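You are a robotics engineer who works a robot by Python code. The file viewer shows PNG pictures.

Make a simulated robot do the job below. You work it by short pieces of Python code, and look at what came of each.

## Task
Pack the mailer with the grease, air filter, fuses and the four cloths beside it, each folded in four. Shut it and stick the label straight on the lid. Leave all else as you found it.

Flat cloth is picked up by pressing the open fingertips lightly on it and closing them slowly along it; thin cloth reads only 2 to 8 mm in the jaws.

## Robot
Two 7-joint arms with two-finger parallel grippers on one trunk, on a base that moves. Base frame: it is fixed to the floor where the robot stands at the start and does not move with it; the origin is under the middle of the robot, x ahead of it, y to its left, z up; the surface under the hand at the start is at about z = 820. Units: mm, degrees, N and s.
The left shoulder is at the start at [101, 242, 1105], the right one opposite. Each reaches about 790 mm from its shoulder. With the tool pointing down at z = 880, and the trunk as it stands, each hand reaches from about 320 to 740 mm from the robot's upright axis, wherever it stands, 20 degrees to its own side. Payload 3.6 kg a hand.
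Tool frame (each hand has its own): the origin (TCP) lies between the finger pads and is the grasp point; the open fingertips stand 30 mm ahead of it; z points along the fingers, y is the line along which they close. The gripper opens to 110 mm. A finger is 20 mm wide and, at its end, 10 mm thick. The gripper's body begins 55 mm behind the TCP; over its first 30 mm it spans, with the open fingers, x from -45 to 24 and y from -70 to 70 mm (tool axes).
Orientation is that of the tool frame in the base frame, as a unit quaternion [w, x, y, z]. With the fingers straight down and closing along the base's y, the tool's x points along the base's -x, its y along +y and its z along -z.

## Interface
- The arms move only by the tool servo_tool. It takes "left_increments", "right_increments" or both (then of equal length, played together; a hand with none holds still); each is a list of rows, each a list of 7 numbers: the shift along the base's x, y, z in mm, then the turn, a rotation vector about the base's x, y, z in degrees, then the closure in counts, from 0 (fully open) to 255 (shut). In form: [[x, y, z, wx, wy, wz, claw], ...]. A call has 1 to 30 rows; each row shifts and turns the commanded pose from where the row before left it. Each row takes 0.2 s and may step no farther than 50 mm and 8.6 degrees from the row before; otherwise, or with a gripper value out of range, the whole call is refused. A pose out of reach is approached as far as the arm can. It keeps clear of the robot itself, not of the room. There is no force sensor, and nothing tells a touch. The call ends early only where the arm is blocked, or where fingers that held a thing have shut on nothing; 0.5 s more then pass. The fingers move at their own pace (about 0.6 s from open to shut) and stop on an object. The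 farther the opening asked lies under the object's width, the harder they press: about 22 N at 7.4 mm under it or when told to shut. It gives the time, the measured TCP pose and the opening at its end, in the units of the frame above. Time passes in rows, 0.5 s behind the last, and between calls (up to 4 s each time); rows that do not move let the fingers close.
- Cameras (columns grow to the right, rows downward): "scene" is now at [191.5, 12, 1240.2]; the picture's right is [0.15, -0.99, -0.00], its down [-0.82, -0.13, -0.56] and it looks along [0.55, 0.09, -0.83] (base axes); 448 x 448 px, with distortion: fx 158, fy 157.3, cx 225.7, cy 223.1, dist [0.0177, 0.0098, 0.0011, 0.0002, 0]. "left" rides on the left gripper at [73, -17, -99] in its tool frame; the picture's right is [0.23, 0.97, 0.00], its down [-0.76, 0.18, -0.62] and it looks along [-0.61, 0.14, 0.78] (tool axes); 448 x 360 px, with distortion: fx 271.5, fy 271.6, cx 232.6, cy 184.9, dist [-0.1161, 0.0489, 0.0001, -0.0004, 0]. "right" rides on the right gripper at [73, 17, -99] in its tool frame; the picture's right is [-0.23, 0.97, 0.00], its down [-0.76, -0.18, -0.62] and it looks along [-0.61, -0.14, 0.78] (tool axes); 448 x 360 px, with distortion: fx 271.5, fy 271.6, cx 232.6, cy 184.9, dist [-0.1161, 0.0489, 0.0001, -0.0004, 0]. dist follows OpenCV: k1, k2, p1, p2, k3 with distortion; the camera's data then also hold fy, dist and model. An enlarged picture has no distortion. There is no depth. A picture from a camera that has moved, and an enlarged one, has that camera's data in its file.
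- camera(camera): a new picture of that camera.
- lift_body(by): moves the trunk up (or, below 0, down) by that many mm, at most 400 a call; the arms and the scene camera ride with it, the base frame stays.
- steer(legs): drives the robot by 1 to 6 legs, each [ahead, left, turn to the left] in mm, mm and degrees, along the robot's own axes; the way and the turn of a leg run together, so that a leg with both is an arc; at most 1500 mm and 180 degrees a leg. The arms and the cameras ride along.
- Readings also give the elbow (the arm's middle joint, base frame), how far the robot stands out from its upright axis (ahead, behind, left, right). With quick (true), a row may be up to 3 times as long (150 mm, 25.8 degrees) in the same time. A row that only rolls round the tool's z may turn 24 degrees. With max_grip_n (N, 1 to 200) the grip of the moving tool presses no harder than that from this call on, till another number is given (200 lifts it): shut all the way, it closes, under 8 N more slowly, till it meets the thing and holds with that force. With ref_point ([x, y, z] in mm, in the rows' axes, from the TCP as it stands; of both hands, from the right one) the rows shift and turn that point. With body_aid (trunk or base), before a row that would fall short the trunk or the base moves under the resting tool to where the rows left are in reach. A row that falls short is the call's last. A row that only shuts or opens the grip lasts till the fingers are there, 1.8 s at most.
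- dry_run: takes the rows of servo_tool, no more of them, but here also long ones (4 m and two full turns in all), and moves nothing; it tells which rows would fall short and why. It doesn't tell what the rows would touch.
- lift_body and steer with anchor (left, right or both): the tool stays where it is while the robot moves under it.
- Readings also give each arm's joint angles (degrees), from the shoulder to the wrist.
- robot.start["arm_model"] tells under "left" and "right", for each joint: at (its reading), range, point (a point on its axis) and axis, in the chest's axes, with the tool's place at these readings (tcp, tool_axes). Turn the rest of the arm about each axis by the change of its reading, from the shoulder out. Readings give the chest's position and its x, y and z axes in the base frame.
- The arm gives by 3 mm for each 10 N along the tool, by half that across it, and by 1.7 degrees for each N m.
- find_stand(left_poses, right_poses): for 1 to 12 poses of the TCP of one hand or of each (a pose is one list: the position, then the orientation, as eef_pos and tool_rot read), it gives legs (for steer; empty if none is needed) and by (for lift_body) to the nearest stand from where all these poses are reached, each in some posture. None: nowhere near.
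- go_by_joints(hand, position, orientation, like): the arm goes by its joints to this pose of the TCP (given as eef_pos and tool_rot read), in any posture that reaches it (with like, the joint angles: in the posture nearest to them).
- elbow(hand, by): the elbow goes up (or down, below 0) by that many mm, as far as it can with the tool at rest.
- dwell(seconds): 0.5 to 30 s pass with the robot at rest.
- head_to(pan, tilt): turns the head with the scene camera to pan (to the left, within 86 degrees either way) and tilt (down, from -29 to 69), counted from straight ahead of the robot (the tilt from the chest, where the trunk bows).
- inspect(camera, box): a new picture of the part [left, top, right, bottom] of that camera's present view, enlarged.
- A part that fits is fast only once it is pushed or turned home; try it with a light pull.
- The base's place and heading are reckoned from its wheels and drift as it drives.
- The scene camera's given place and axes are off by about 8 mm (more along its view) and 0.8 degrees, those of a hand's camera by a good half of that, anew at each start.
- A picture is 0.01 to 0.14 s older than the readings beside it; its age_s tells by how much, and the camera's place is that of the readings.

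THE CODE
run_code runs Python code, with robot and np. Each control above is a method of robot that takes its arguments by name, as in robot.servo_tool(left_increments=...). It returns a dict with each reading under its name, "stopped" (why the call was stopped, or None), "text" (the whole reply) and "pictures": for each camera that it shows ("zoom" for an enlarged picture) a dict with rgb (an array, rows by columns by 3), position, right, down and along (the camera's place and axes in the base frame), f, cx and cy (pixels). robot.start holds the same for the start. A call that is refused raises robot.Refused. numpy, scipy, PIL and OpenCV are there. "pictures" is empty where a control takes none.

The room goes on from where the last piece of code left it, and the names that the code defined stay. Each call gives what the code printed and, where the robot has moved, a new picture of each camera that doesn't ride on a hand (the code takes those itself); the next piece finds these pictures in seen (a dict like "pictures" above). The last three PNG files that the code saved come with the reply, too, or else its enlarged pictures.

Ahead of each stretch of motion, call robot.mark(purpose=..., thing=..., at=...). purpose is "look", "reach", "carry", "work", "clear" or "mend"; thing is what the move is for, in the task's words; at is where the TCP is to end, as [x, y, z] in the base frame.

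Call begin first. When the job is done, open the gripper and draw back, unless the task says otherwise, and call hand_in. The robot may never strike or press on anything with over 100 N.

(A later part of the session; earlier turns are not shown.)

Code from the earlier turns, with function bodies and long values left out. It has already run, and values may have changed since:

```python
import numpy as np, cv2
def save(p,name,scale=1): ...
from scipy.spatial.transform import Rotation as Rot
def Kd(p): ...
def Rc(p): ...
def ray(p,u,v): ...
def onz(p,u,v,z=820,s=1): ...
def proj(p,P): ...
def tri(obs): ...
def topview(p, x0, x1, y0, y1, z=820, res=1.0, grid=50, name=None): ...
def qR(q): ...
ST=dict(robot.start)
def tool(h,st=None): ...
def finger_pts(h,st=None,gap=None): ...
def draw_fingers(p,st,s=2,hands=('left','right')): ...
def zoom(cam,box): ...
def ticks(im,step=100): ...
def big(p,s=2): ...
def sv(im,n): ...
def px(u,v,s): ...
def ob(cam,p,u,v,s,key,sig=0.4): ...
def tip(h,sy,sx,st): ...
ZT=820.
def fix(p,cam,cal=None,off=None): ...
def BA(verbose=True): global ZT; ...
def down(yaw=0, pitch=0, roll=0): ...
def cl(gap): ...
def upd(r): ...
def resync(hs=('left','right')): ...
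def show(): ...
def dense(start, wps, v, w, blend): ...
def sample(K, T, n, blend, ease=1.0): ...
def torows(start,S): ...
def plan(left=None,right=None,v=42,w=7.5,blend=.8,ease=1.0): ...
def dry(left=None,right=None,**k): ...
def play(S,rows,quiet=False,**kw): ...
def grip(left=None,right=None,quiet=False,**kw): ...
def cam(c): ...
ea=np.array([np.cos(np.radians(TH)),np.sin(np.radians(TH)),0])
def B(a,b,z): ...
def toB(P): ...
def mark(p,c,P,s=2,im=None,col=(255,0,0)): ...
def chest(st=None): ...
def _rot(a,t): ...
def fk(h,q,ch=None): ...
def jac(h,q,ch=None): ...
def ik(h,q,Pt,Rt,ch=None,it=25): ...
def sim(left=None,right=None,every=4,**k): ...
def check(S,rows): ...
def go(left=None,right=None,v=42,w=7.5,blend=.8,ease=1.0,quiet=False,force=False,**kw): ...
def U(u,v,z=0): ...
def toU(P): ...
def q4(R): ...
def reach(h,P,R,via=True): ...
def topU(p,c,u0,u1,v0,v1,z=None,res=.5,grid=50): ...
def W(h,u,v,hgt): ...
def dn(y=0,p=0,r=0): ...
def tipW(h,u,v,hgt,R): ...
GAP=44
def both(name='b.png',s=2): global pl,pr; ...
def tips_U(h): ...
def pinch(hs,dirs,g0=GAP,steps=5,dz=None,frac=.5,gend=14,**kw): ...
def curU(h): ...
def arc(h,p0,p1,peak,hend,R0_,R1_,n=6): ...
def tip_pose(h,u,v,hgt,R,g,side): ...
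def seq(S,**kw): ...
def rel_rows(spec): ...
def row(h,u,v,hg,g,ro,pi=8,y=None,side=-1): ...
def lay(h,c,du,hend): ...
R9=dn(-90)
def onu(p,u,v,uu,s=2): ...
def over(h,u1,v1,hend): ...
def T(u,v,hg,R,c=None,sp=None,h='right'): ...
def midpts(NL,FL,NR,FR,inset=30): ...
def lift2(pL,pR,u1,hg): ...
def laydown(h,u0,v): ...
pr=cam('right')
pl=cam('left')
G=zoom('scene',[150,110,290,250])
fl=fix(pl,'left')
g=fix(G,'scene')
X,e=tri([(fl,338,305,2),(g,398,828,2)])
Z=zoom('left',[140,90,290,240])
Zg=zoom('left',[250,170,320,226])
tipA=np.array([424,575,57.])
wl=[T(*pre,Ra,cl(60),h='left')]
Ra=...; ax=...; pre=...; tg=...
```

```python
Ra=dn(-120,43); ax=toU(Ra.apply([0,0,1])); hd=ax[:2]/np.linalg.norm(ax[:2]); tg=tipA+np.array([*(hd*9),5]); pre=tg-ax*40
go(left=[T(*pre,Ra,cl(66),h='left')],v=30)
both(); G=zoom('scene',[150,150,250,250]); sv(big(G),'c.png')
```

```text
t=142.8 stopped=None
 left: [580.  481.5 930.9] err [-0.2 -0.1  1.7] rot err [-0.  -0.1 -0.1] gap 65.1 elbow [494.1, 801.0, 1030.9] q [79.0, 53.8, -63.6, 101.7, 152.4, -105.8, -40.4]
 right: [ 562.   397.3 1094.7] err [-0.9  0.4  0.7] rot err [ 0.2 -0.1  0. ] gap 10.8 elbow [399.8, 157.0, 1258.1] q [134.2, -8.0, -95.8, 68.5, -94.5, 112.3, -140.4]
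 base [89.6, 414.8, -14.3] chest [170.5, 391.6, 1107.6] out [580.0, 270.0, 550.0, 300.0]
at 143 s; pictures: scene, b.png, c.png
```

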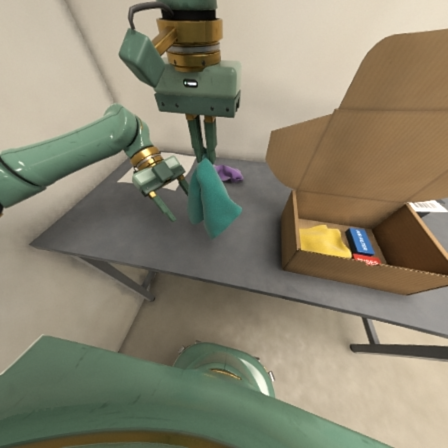

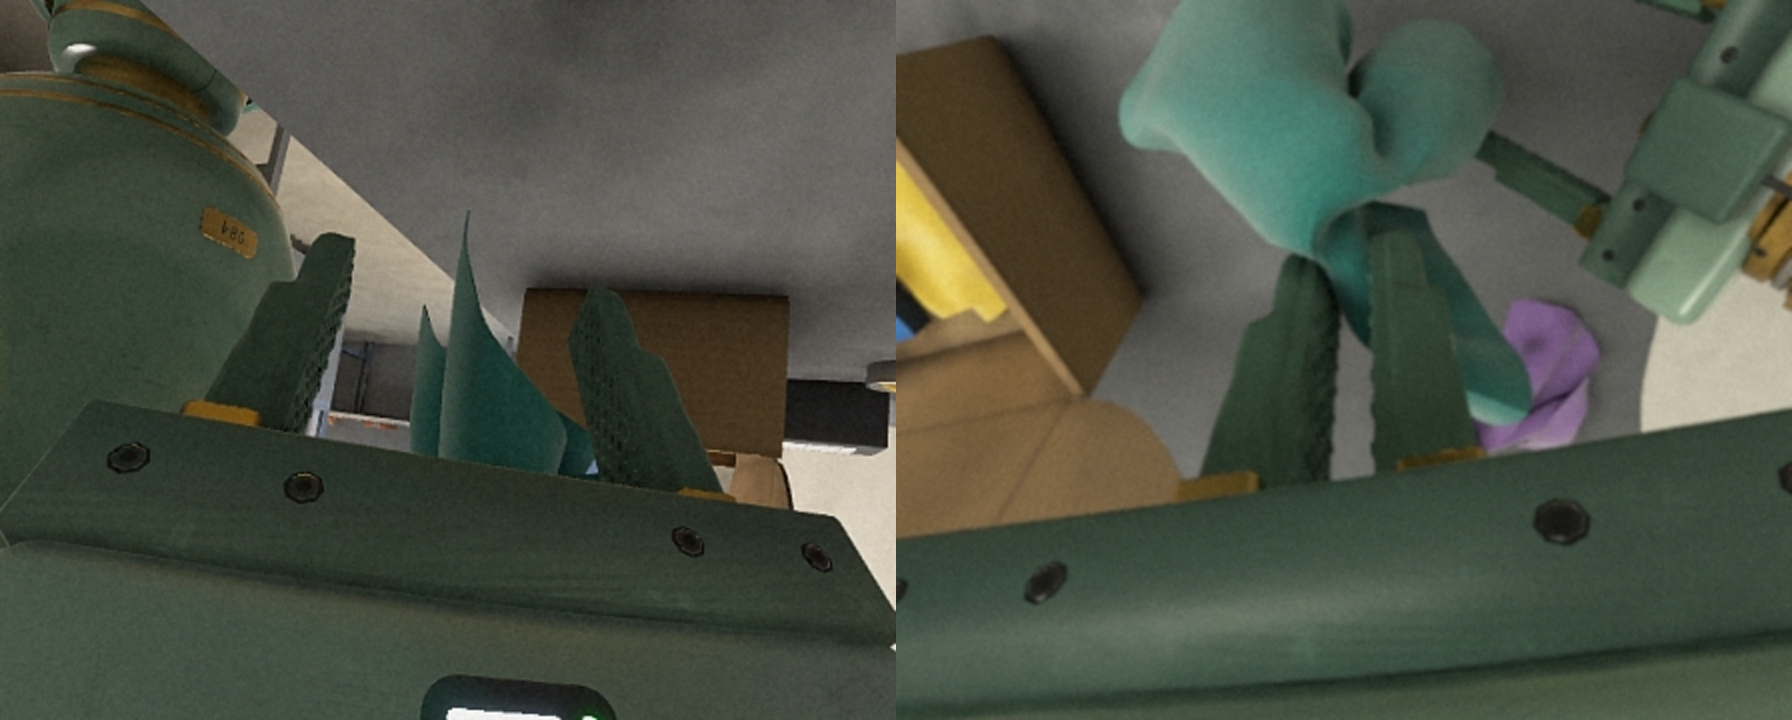

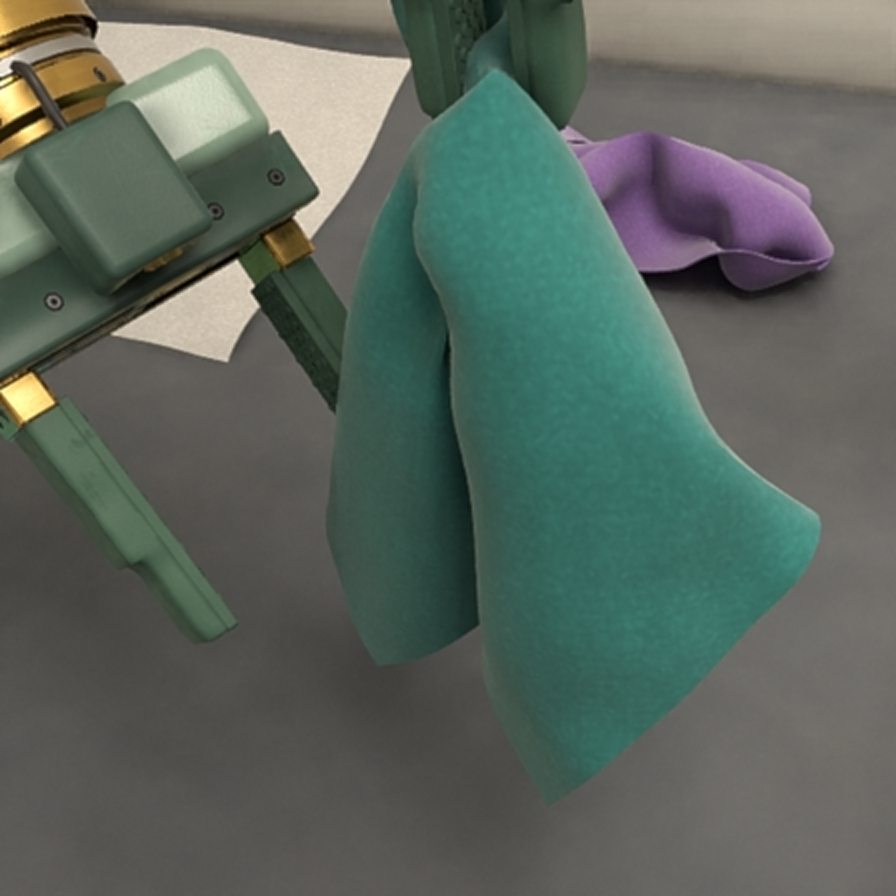

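```python
fl=fix(pl,'left'); g=fix(G,'scene')
XA,e=tri([(fl,468,209,2),(g,378,665,2)]); tipA=toU(XA)-[0,0,ZT]; print(tipA,e)
XB,e=tri([(fl,425,303,2),(g,549,805,2)]); print(toU(XB)-[0,0,ZT],e)
tg=tipA+np.array([*(hd*10),4]); print(tg)
go(left=[T(*tg,Ra,cl(40),h='left')],v=16,quiet=True)
p1=cam('left')
grip(left=[cl(20),255,255])
pl=cam('left'); sv(np.hstack([big(p1),big(pl)]),'b.png'); G=zoom('scene',[150,150,250,250]); sv(big(G),'c.png')
```

```text
[423.3 576.7  60.3] [1.9, 1.9]
[378.5 508.8  71.9] [2.1, 2.1]
[418.3 568.   64.3]
t=145.0 stopped=None
 left: [559.7 463.1 903.8] err [-0.5 -0.   1.6] rot err [ 0.   0.1 -0. ] gap 1.8 elbow [493.1, 798.1, 1017.9] q [75.6, 52.7, -65.0, 105.3, 146.2, -99.2, -41.6]
 right: [ 562.1  397.2 1094.7] err [-0.8  0.3  0.7] rot err [ 0.2 -0.1  0. ] gap 10.8 elbow [400.0, 156.9, 1259.0] q [134.1, -8.0, -95.9, 68.5, -94.5, 112.2, -140.4]
 base [89.6, 414.8, -14.3] chest [170.0, 391.8, 1108.6] out [560.0, 270.0, 550.0, 300.0]
at 145 s; pictures: scene, b.png, c.png
```

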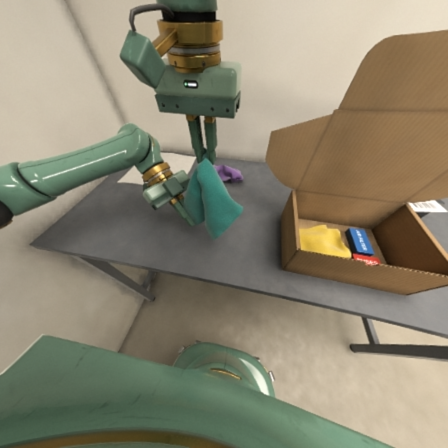

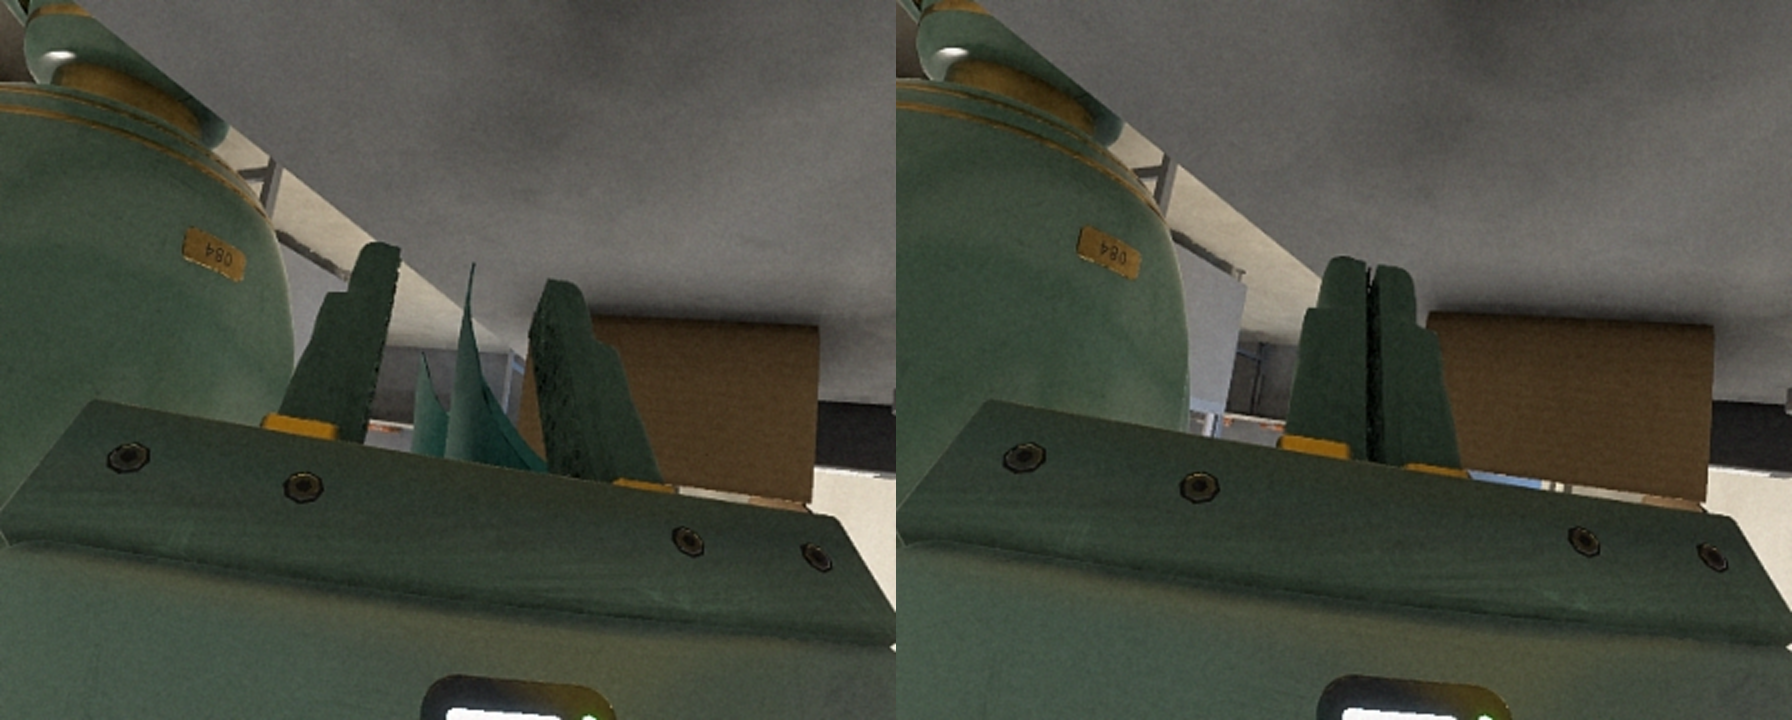

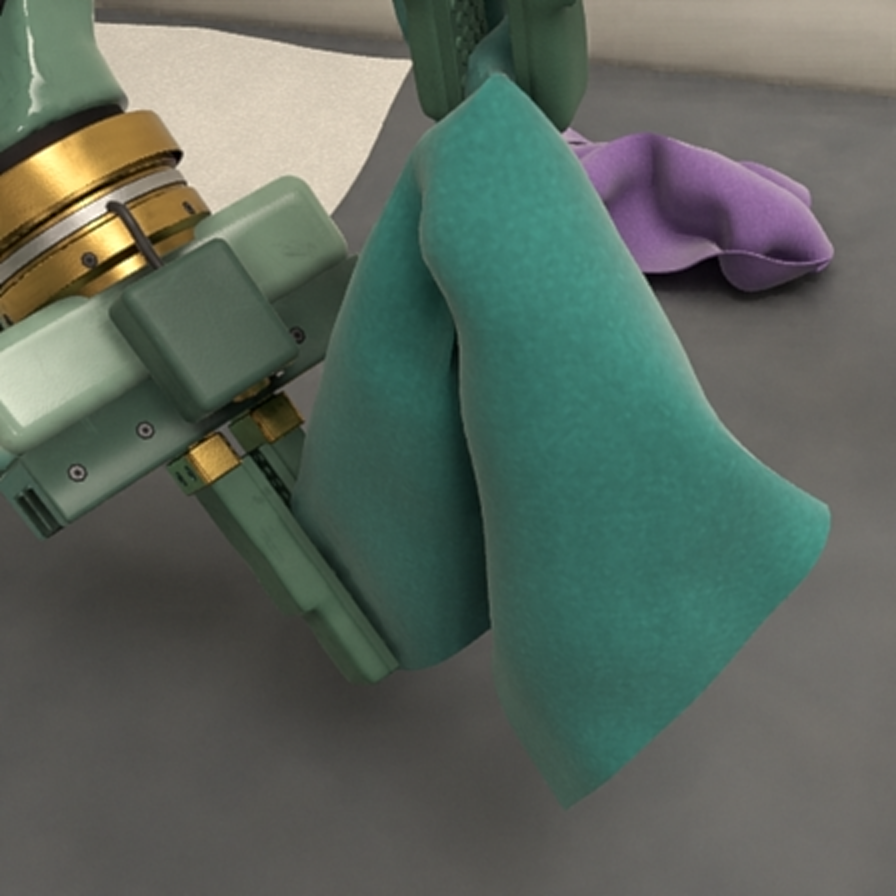

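```python
wl=[T(390,600,70,dn(-110,40),h='left'),T(366,650,42,dn(-100,38),h='left'),T(360,682,12,dn(-95,36),h='left')]
wr=[T(432,488,172,dn(0)),T(478,528,95,dn(0,5,5)),T(520,570,16,dn(0,10,10))]
sim(left=wl,right=wr,every=4,v=24)
go(left=wl,right=wr,v=24)
print(toU(np.array(ST['left_elbow'])))
both(); G=zoom('scene',[130,160,280,310]); sv(big(G),'c.png')
```

```text
l 3 [540. 501. 906.] q [ 72.  64. -63. 117. 140. -90. -38.] elb [ 455.  846. 1033.] err 0.0
l 7 [526. 546. 887.] q [ 65.  76. -62. 123. 135. -81. -41.] elb [ 409.  886. 1053.] err 0.0
l 11 [523. 587. 855.] q [ 59.  84. -63. 124. 130. -71. -48.] elb [ 376.  906. 1072.] err 0.0
l 12 [523. 590. 852.] q [ 59.  84. -63. 124. 130. -70. -48.] elb [ 374.  907. 1074.] err 0.0
r 3 [ 541.  369. 1028.] q [ 127.   -0.  -97.   86.  -98.  103. -129.] elb [ 413.  110. 1228.] err 0.0
r 7 [585. 390. 952.] q [ 117.   -4. -100.   81. -105.   91. -124.] elb [ 432.  125. 1175.] err 0.0
r 11 [632. 417. 875.] q [ 107.  -10. -104.   69. -112.   79. -121.] elb [ 441.  155. 1116.] err 0.0
r 12 [635. 420. 869.] q [ 106.  -10. -104.   68. -112.   78. -121.] elb [ 441.  158. 1111.] err 0.1
t=148.1 stopped=None
 left: [522.7 588.6 852.9] err [-0.5 -1.3  0.6] rot err [ 0.1  0.4 -0.1] gap 2.5 elbow [375.0, 906.0, 1073.0] q [58.3, 84.0, -62.8, 123.8, 129.9, -70.9, -47.3]
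 right: [633.  422.  869.8] err [-2.5  2.3  0.7] rot err [0.4 0.3 0.1] gap 11.2 elbow [441.0, 157.0, 1108.9] q [104.9, -10.0, -102.8, 68.8, -113.6, 78.6, -121.4]
 base [89.6, 414.8, -14.3] chest [169.7, 391.7, 1109.2] out [560.0, 270.0, 620.0, 300.0]
[ 141.3  970.3 1073. ]
at 148 s; pictures: scene, b.png, c.png
```

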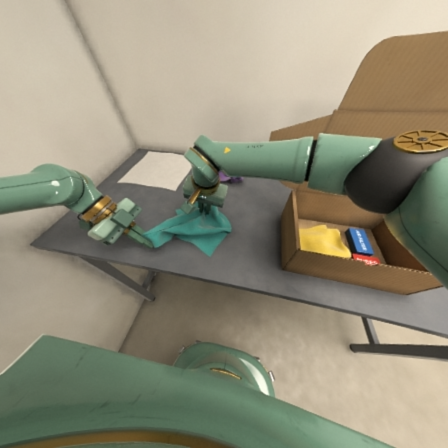

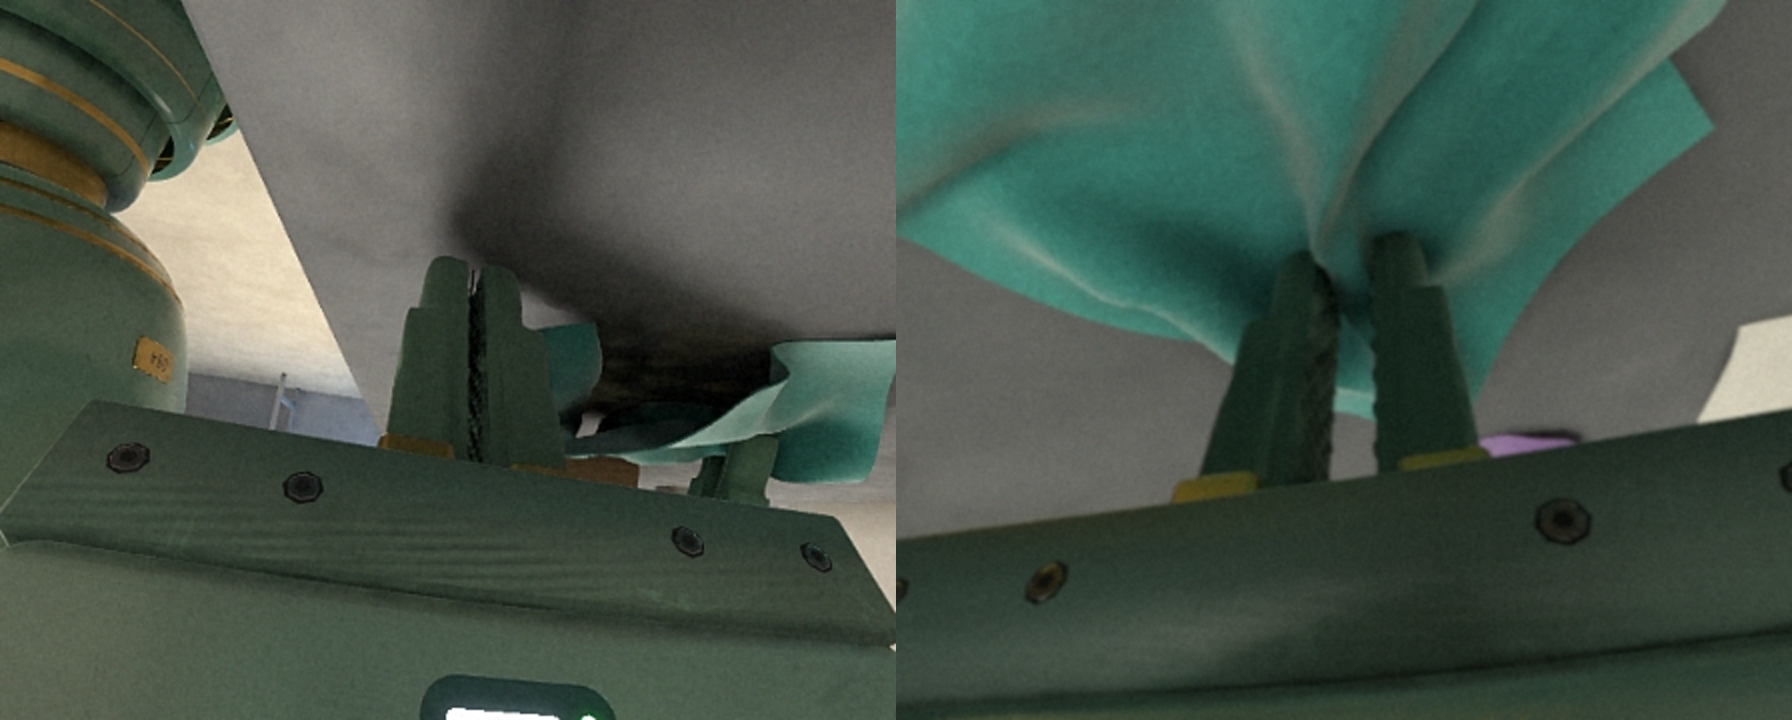

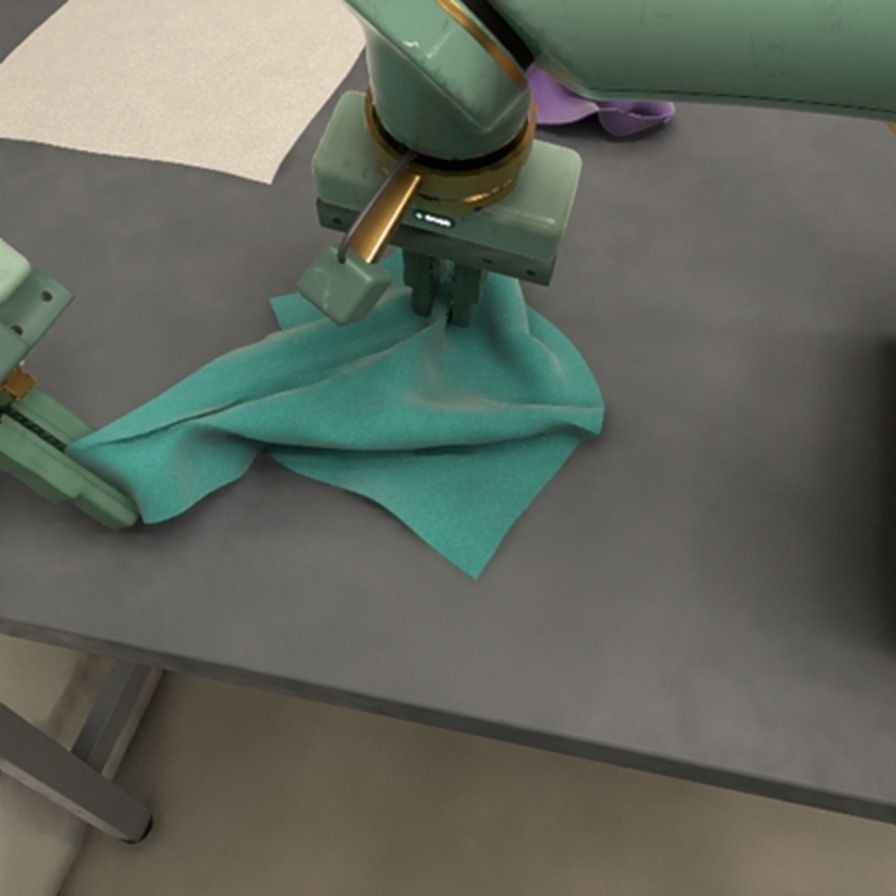

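```python
robot.mark(purpose='mend',thing='teal cloth, let go and take both near corners',at=W('right',385,520,90).tolist())
grip(left=[cl(20),cl(34)],right=[cl(26),cl(44)],quiet=True)
wl=[T(366,718,22,dn(-95,22),cl(40),h='left'),T(385,725,60,dn(-92,8),cl(GAP),h='left'),T(395,700,105,dn(-90,0),None,h='left')]
wr=[T(515,565,60,dn(-5,8,8)),T(430,480,125,dn(-70),cl(GAP))]
sim(left=wl,right=wr,every=3,v=30)
go(left=wl,right=wr,v=30)
print(toU(np.array(ST['left_elbow'])))
both(); G=zoom('scene',[130,160,280,310]); sv(np.hstack([big(G)[:800],topU(G,'scene',300,620,420,740,z=ZT+3,res=.4)]),'c.png')
```

```text
l 2 [531. 608. 861.] q [ 62.  84. -62. 126. 125. -79. -38.] elb [ 375.  906. 1078.] err 0.0
l 5 [544. 615. 885.] q [ 68.  81. -60. 128. 123. -95. -20.] elb [ 392.  898. 1074.] err 0.0
l 8 [554. 602. 921.] q [  78.   73.  -61.  129.  129. -115.    2.] elb [ 429.  875. 1069.] err 0.0
l 11 [556. 582. 951.] q [  89.   66.  -66.  129.  138. -128.   18.] elb [ 462.  849. 1080.] err 0.2
r 2 [622. 412. 919.] q [ 111.  -10. -101.   70. -111.   88. -115.] elb [ 439.  155. 1143.] err 0.0
r 5 [590. 393. 941.] q [ 114.   -5.  -99.   79. -111.   94.  -93.] elb [ 435.  133. 1160.] err 0.0
r 8 [558. 373. 962.] q [ 116.   -1.  -96.   87. -110.  101.  -71.] elb [ 430.  109. 1173.] err 0.0
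r 11 [532. 358. 979.] q [ 117.    3.  -94.   92. -109.  105.  -55.] elb [ 425.   89. 1178.] err 0.0
t=152.0 stopped=None
 left: [555.  582.4 952.7] err [-0.7  0.3  1.7] rot err [ 0.1 -0.1 -0. ] gap 43.6 elbow [462.0, 849.0, 1080.9] q [89.6, 66.2, -66.3, 129.4, 138.7, -128.0, 18.4]
 right: [531.2 357.7 980.1] err [-1.3 -0.5  1.1] rot err [0.2 0.  0.2] gap 44.2 elbow [424.8, 88.0, 1178.0] q [116.9, 3.2, -93.0, 92.7, -109.6, 105.4, -55.0]
 base [89.6, 414.8, -14.3] chest [170.1, 391.6, 1108.6] out [500.0, 270.0, 590.0, 300.0]
[ 239.6  936.4 1080.9]
at 152 s; pictures: scene, b.png, c.png
```

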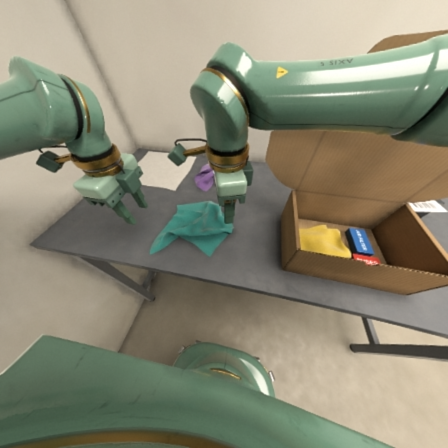

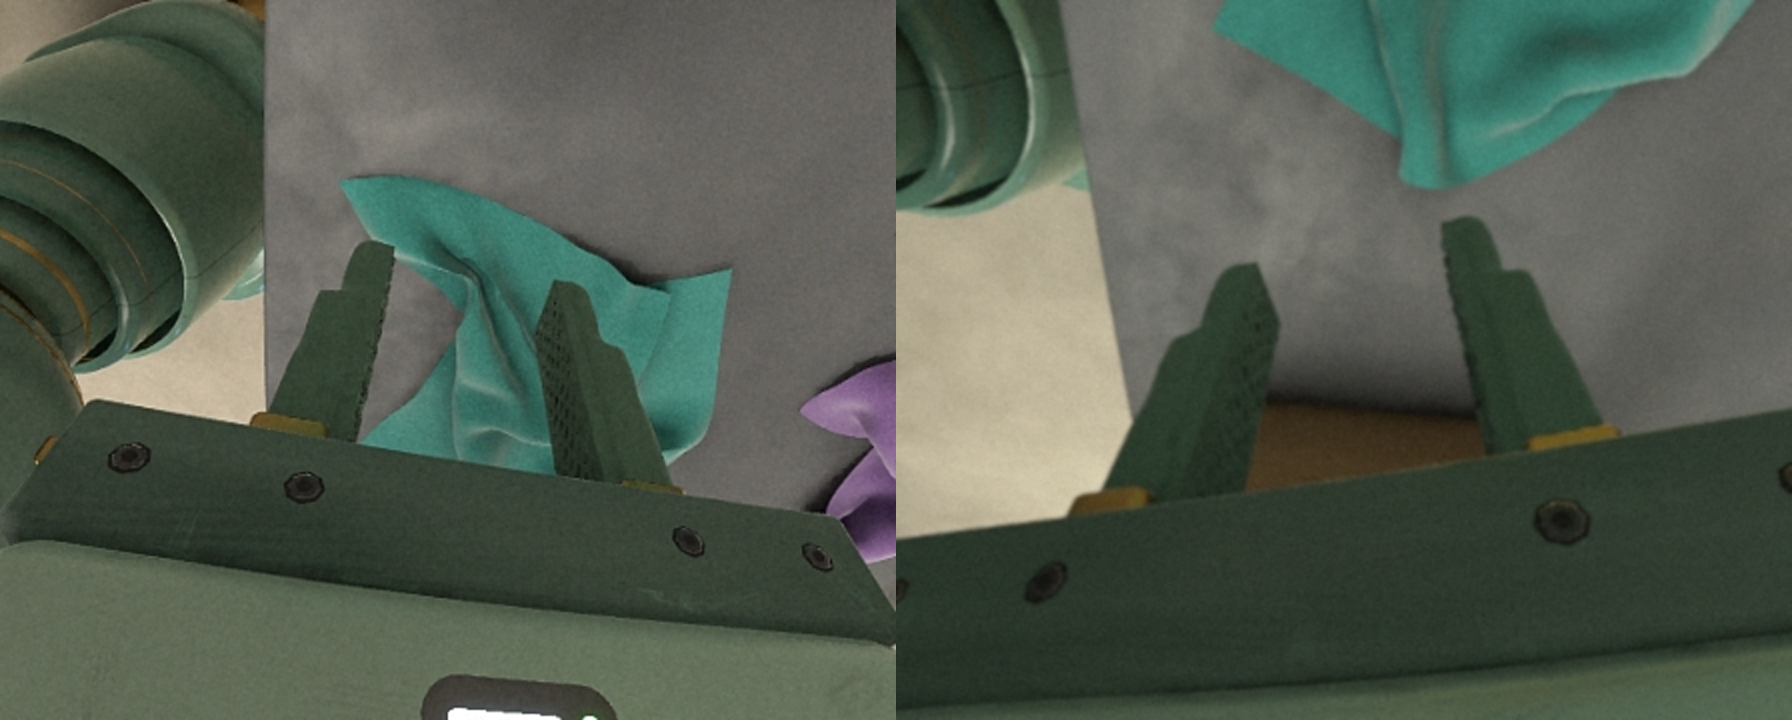

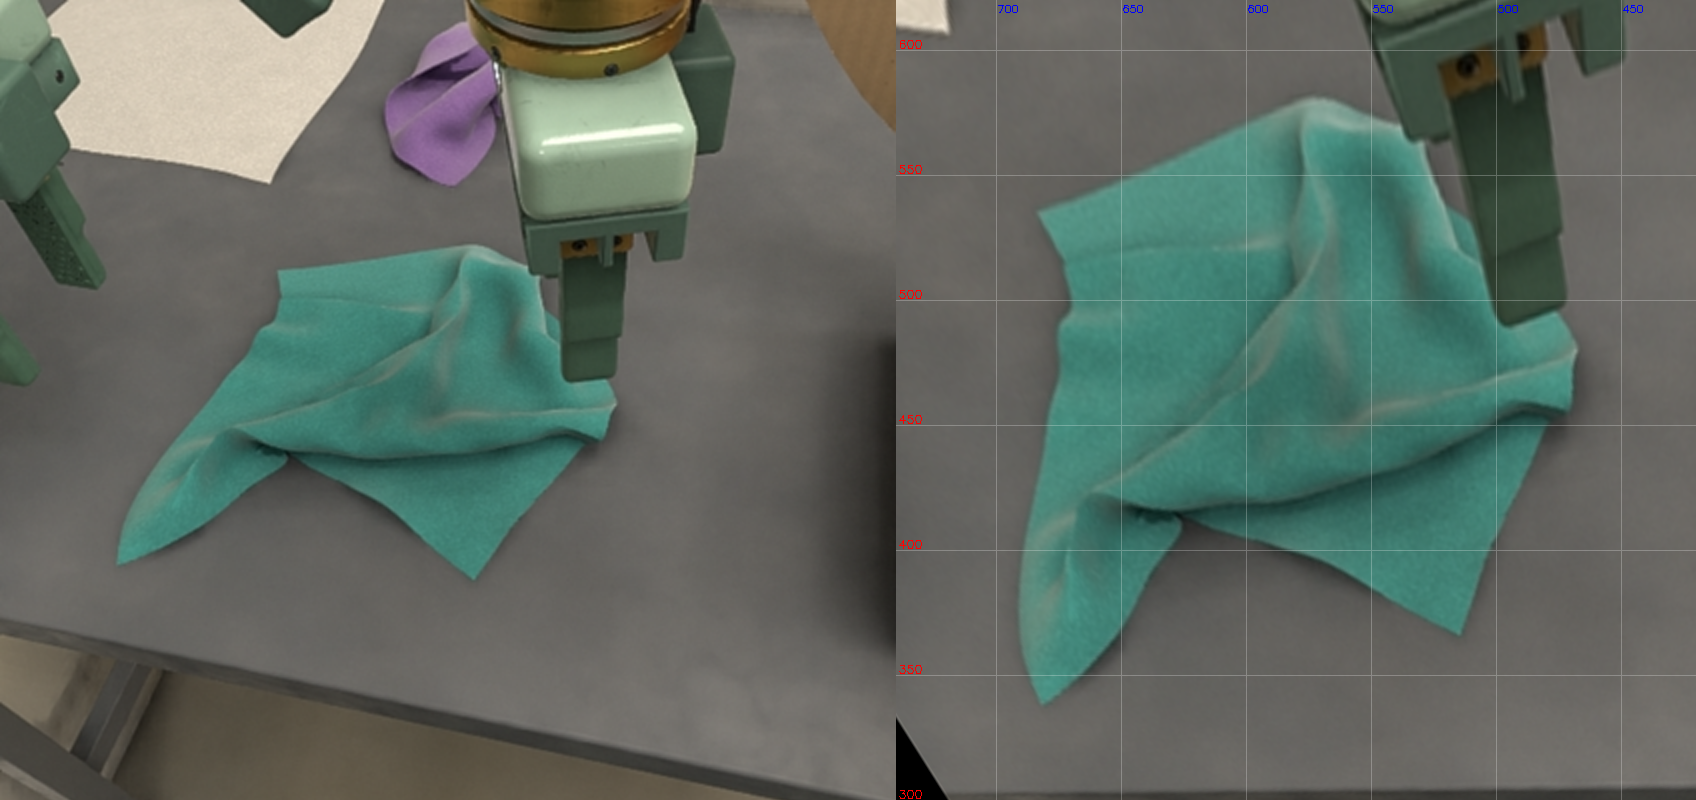

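```python
print(toU(tri([(fix(pl,'left'),339,184,2),(fix(G,'scene'),117,565,2)])[0]),toU(tri([(fix(pr,'right'),1214-896,32,2),(fix(G,'scene'),474,580,2)])[0]))
pL=(373,673); pR=(398.6,511.6); RL=dn(-8-90); RR=dn(-22-90)
wl=[(W('left',*pL,40),RL,None),(W('left',*pL,12),RL,None),(W('left',*pL,-1.5),RL,None,8)]
wr=[(W('right',*pR,40),RR,None),(W('right',*pR,12),RR,None),(W('right',*pR,-1.2),RR,None,8)]
go(left=wl,right=wr,v=32)
both()
```

```text
[338.7 682.7 820. ] [365.  513.8 824.1]
t=154.4 stopped=None
 left: [527.3 561.2 847.5] err [-0.5 -0.2  3. ] rot err [0.3 0.  0.2] gap 43.6 elbow [457.1, 840.0, 1022.0] q [70.3, 62.7, -67.6, 133.2, 113.5, -116.5, 8.4]
 right: [508.5 396.4 855.4] err [-1.3 -0.2  2.6] rot err [-0.   0.3  0.1] gap 44.1 elbow [439.1, 117.9, 1082.0] q [99.9, -2.9, -97.3, 92.8, -124.3, 100.1, -3.2]
 base [89.7, 414.8, -14.3] chest [169.6, 391.5, 1107.8] out [480.0, 270.0, 570.0, 300.0]
at 154 s; pictures: scene, b.png
```

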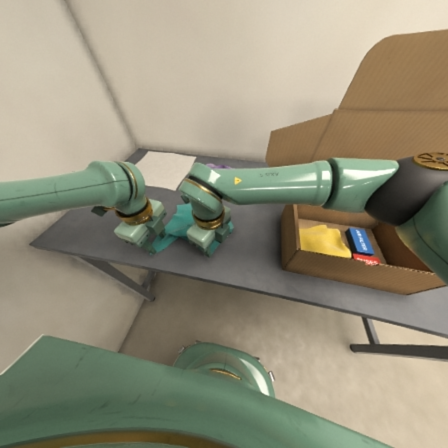

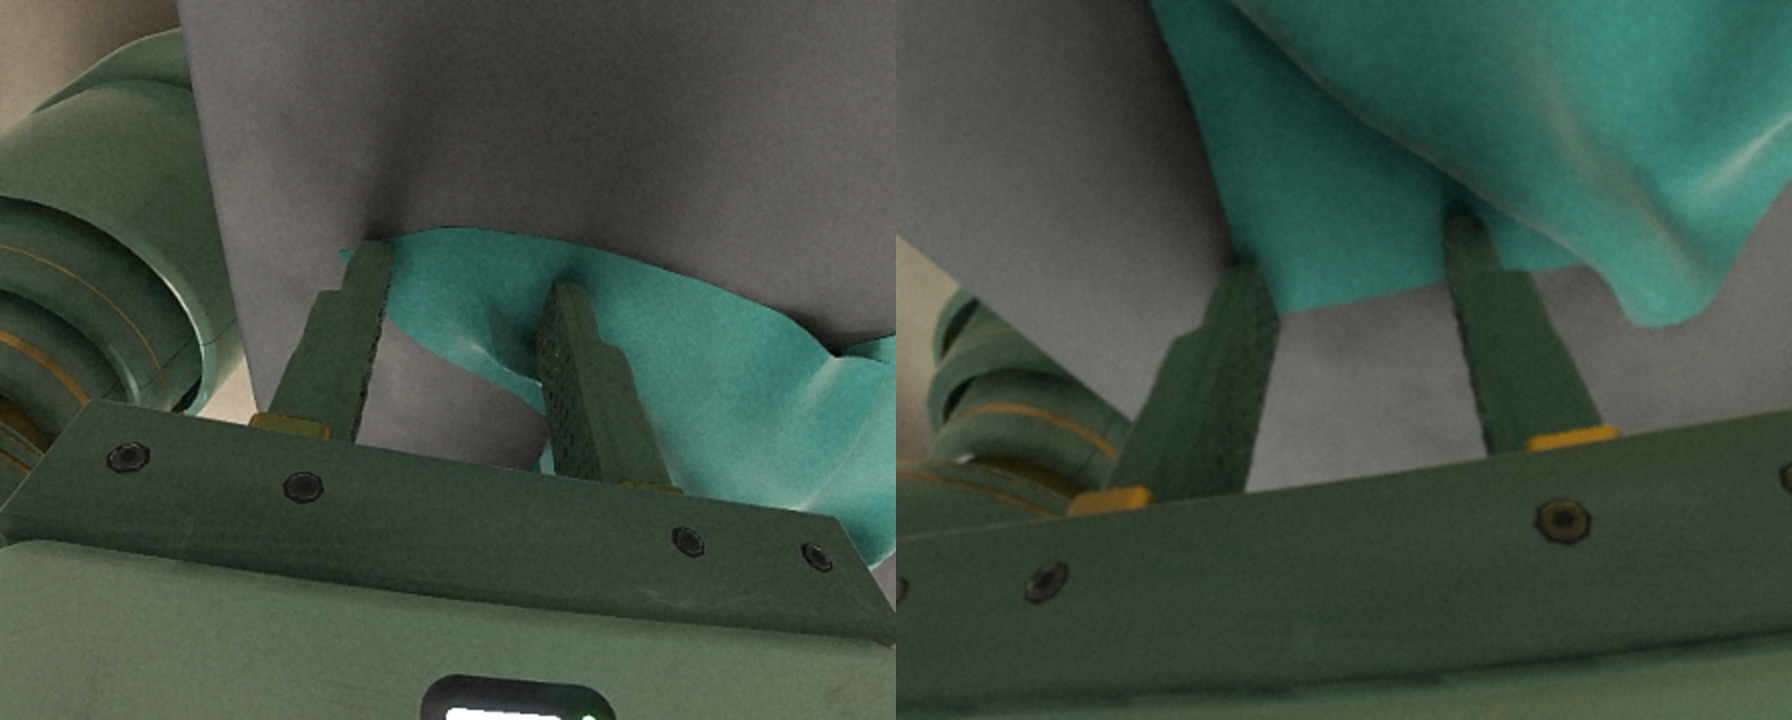

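```python
def dirv(a): return Rot.from_euler('z',a,degrees=True).apply(ea)
r=pinch(('left','right'),dict(left=dirv(-8),right=dirv(-22)))
both('a.png')
cL,cR=curU('left'),curU('right')
wl=[(W('left',cL[0]+5,cL[1]+3,60),None,None),(W('left',410,700,160),dn(-92),None),(W('left',402,712,228),R9,None)]
wr=[(W('right',cR[0],cR[1]-2,60),None,None),(W('right',410,497,160),dn(-95),None),(W('right',402,492,228),R9,None)]
sim(left=wl,right=wr,every=50)
go(left=wl,right=wr,v=28)
both(); G=zoom('scene',[90,100,290,300]); sv(big(G),'c.png')
```

```text
t=156.0 stopped=None
 left: [545.1 553.6 846.9] err [-1.7 -0.   2.4] rot err [0.  0.  0.2] gap 3.3 elbow [464.8, 830.8, 1019.0] q [71.2, 60.4, -67.3, 129.2, 113.8, -116.9, 6.6]
 right: [524.7 384.2 855.4] err [-1.6 -0.2  2.6] rot err [0.4 0.2 0.2] gap 2.1 elbow [438.0, 110.2, 1082.7] q [100.1, -1.3, -97.3, 90.8, -123.3, 99.2, -6.4]
 base [89.6, 414.8, -14.3] chest [169.7, 391.5, 1107.7] out [490.0, 270.0, 570.0, 300.0]
l 6 [ 565.  592. 1074.] q [ 124.   64.  -83.  119.  164. -138.   21.] elb [ 460.  843. 1165.] err 0.0
r 6 [ 508.  377. 1082.] q [ 127.    0.  -85.   88. -105.  117.  -40.] elb [ 409.  108. 1233.] err 0.0
t=158.5 stopped=None
 left: [ 564.2  590.4 1075.8] err [-1.3 -1.7  1.8] rot err [-0.3 -0.1 -0.1] gap 1.9 elbow [460.1, 843.1, 1169.0] q [125.4, 64.2, -84.0, 119.0, 163.7, -136.9, 20.7]
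 right: [ 507.5  377.6 1083.6] err [-0.8  0.9  1.6] rot err [0.7 0.1 0.6] gap 2.1 elbow [409.9, 106.0, 1232.0] q [126.6, 0.7, -84.4, 88.3, -105.8, 117.4, -40.1]
 base [89.6, 414.8, -14.3] chest [170.0, 391.8, 1108.9] out [470.0, 270.0, 580.0, 300.0]
at 160 s; pictures: scene, a.png, b.png, c.png
```

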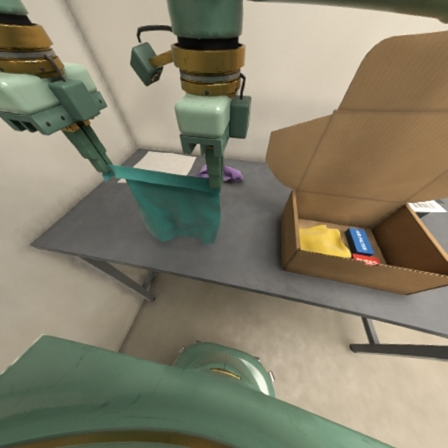

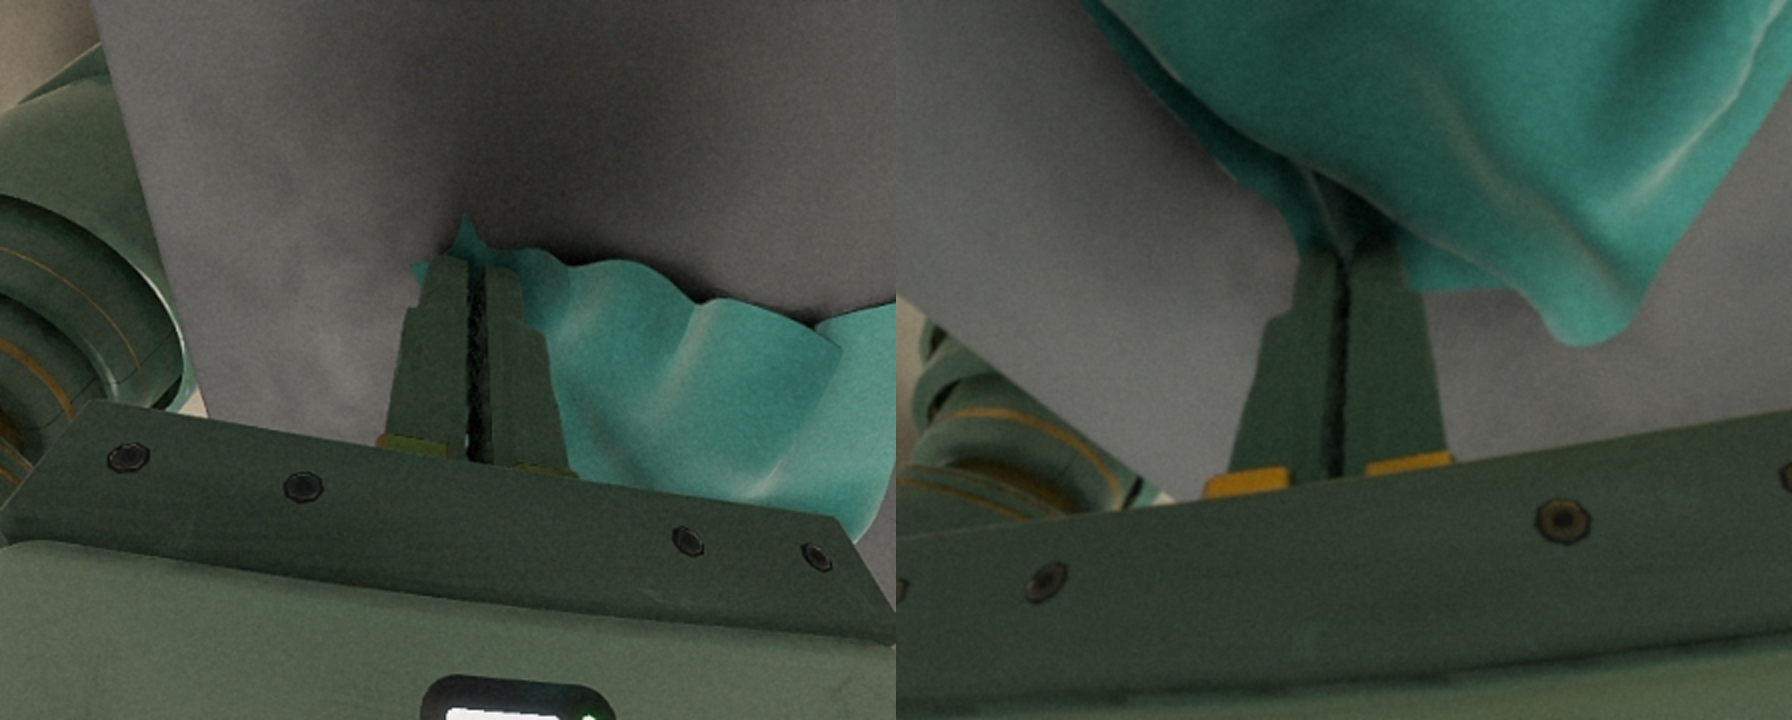

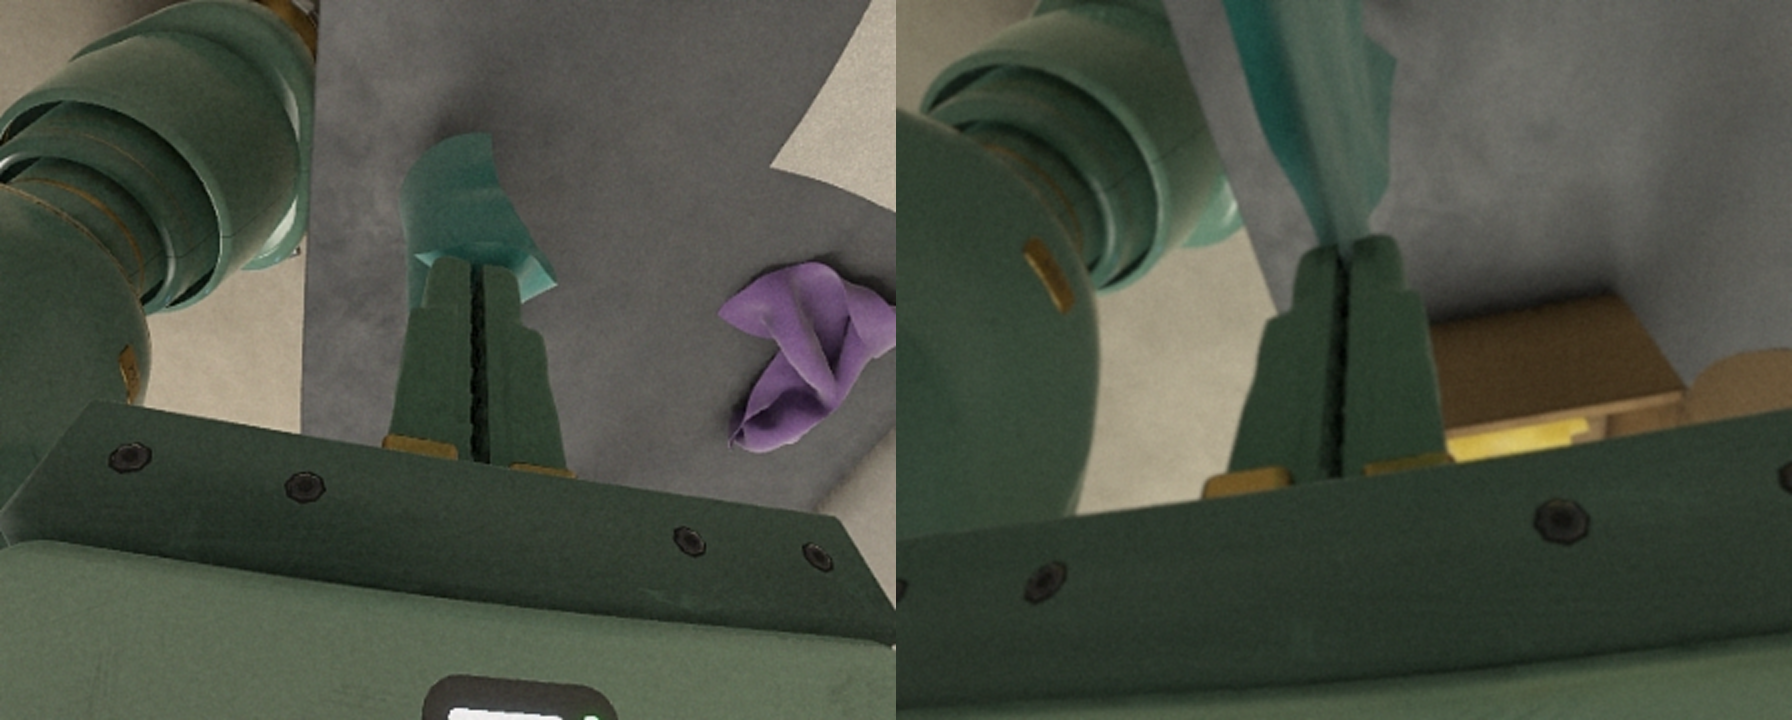

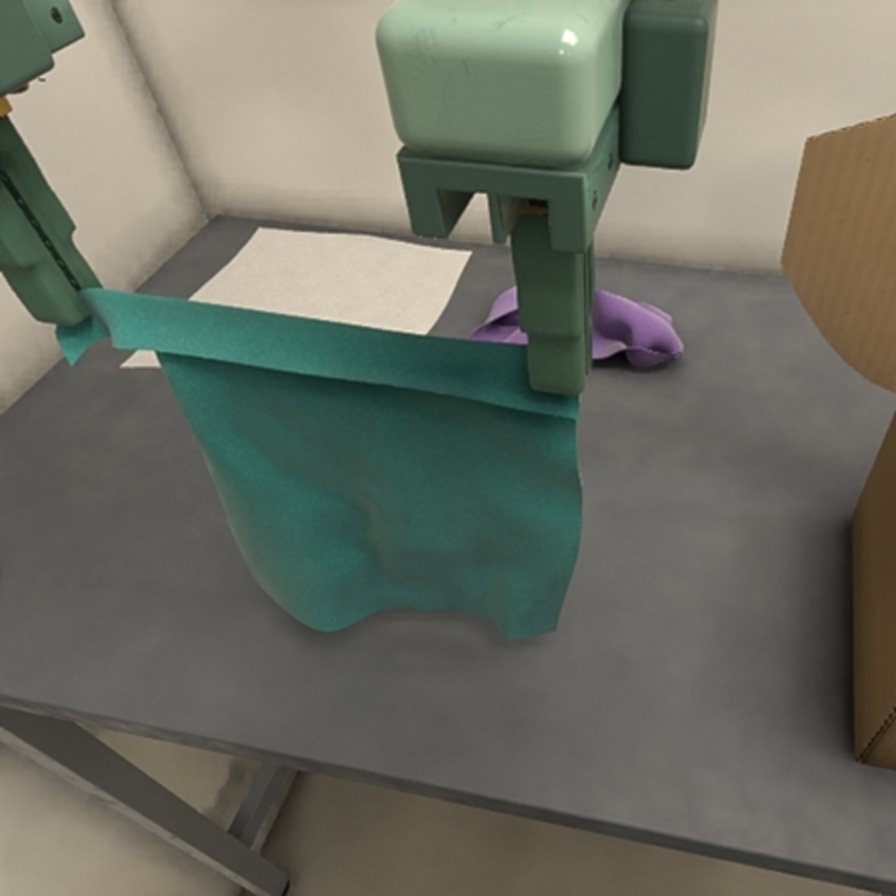

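```python
Z=zoom('left',[170,50,320,170]); Z2=zoom('scene',[85,145,165,225]); 
x=np.zeros((896,896,3),'u1'); y=big(Z); x[:y.shape[0]]=y; sv(np.hstack([x,big(Z2)]),'a.png')
go(left=[(W('left',405,706,228),dn(-45),None)],v=28)
both(); G=zoom('scene',[90,100,290,300]); sv(big(G),'c.png')
```

```text
t=163.9 stopped=None
 left: [ 565.4  584.1 1076.3] err [-1.5 -1.4  2.3] rot err [-0.4  0.4 -0.1] gap 1.9 elbow [453.9, 841.1, 1189.9] q [134.3, 63.1, -94.9, 118.4, 160.6, -129.3, 59.2]
 right: [ 507.3  377.3 1083.8] err [-1.   0.6  1.8] rot err [0.5 0.1 0.4] gap 2.1 elbow [410.1, 106.2, 1233.0] q [126.7, 0.7, -84.5, 88.3, -105.8, 117.5, -40.1]
 base [89.6, 414.8, -14.3] chest [169.9, 391.8, 1109.0] out [470.0, 270.0, 570.0, 300.0]
at 164 s; pictures: scene, a.png, b.png, c.png
```

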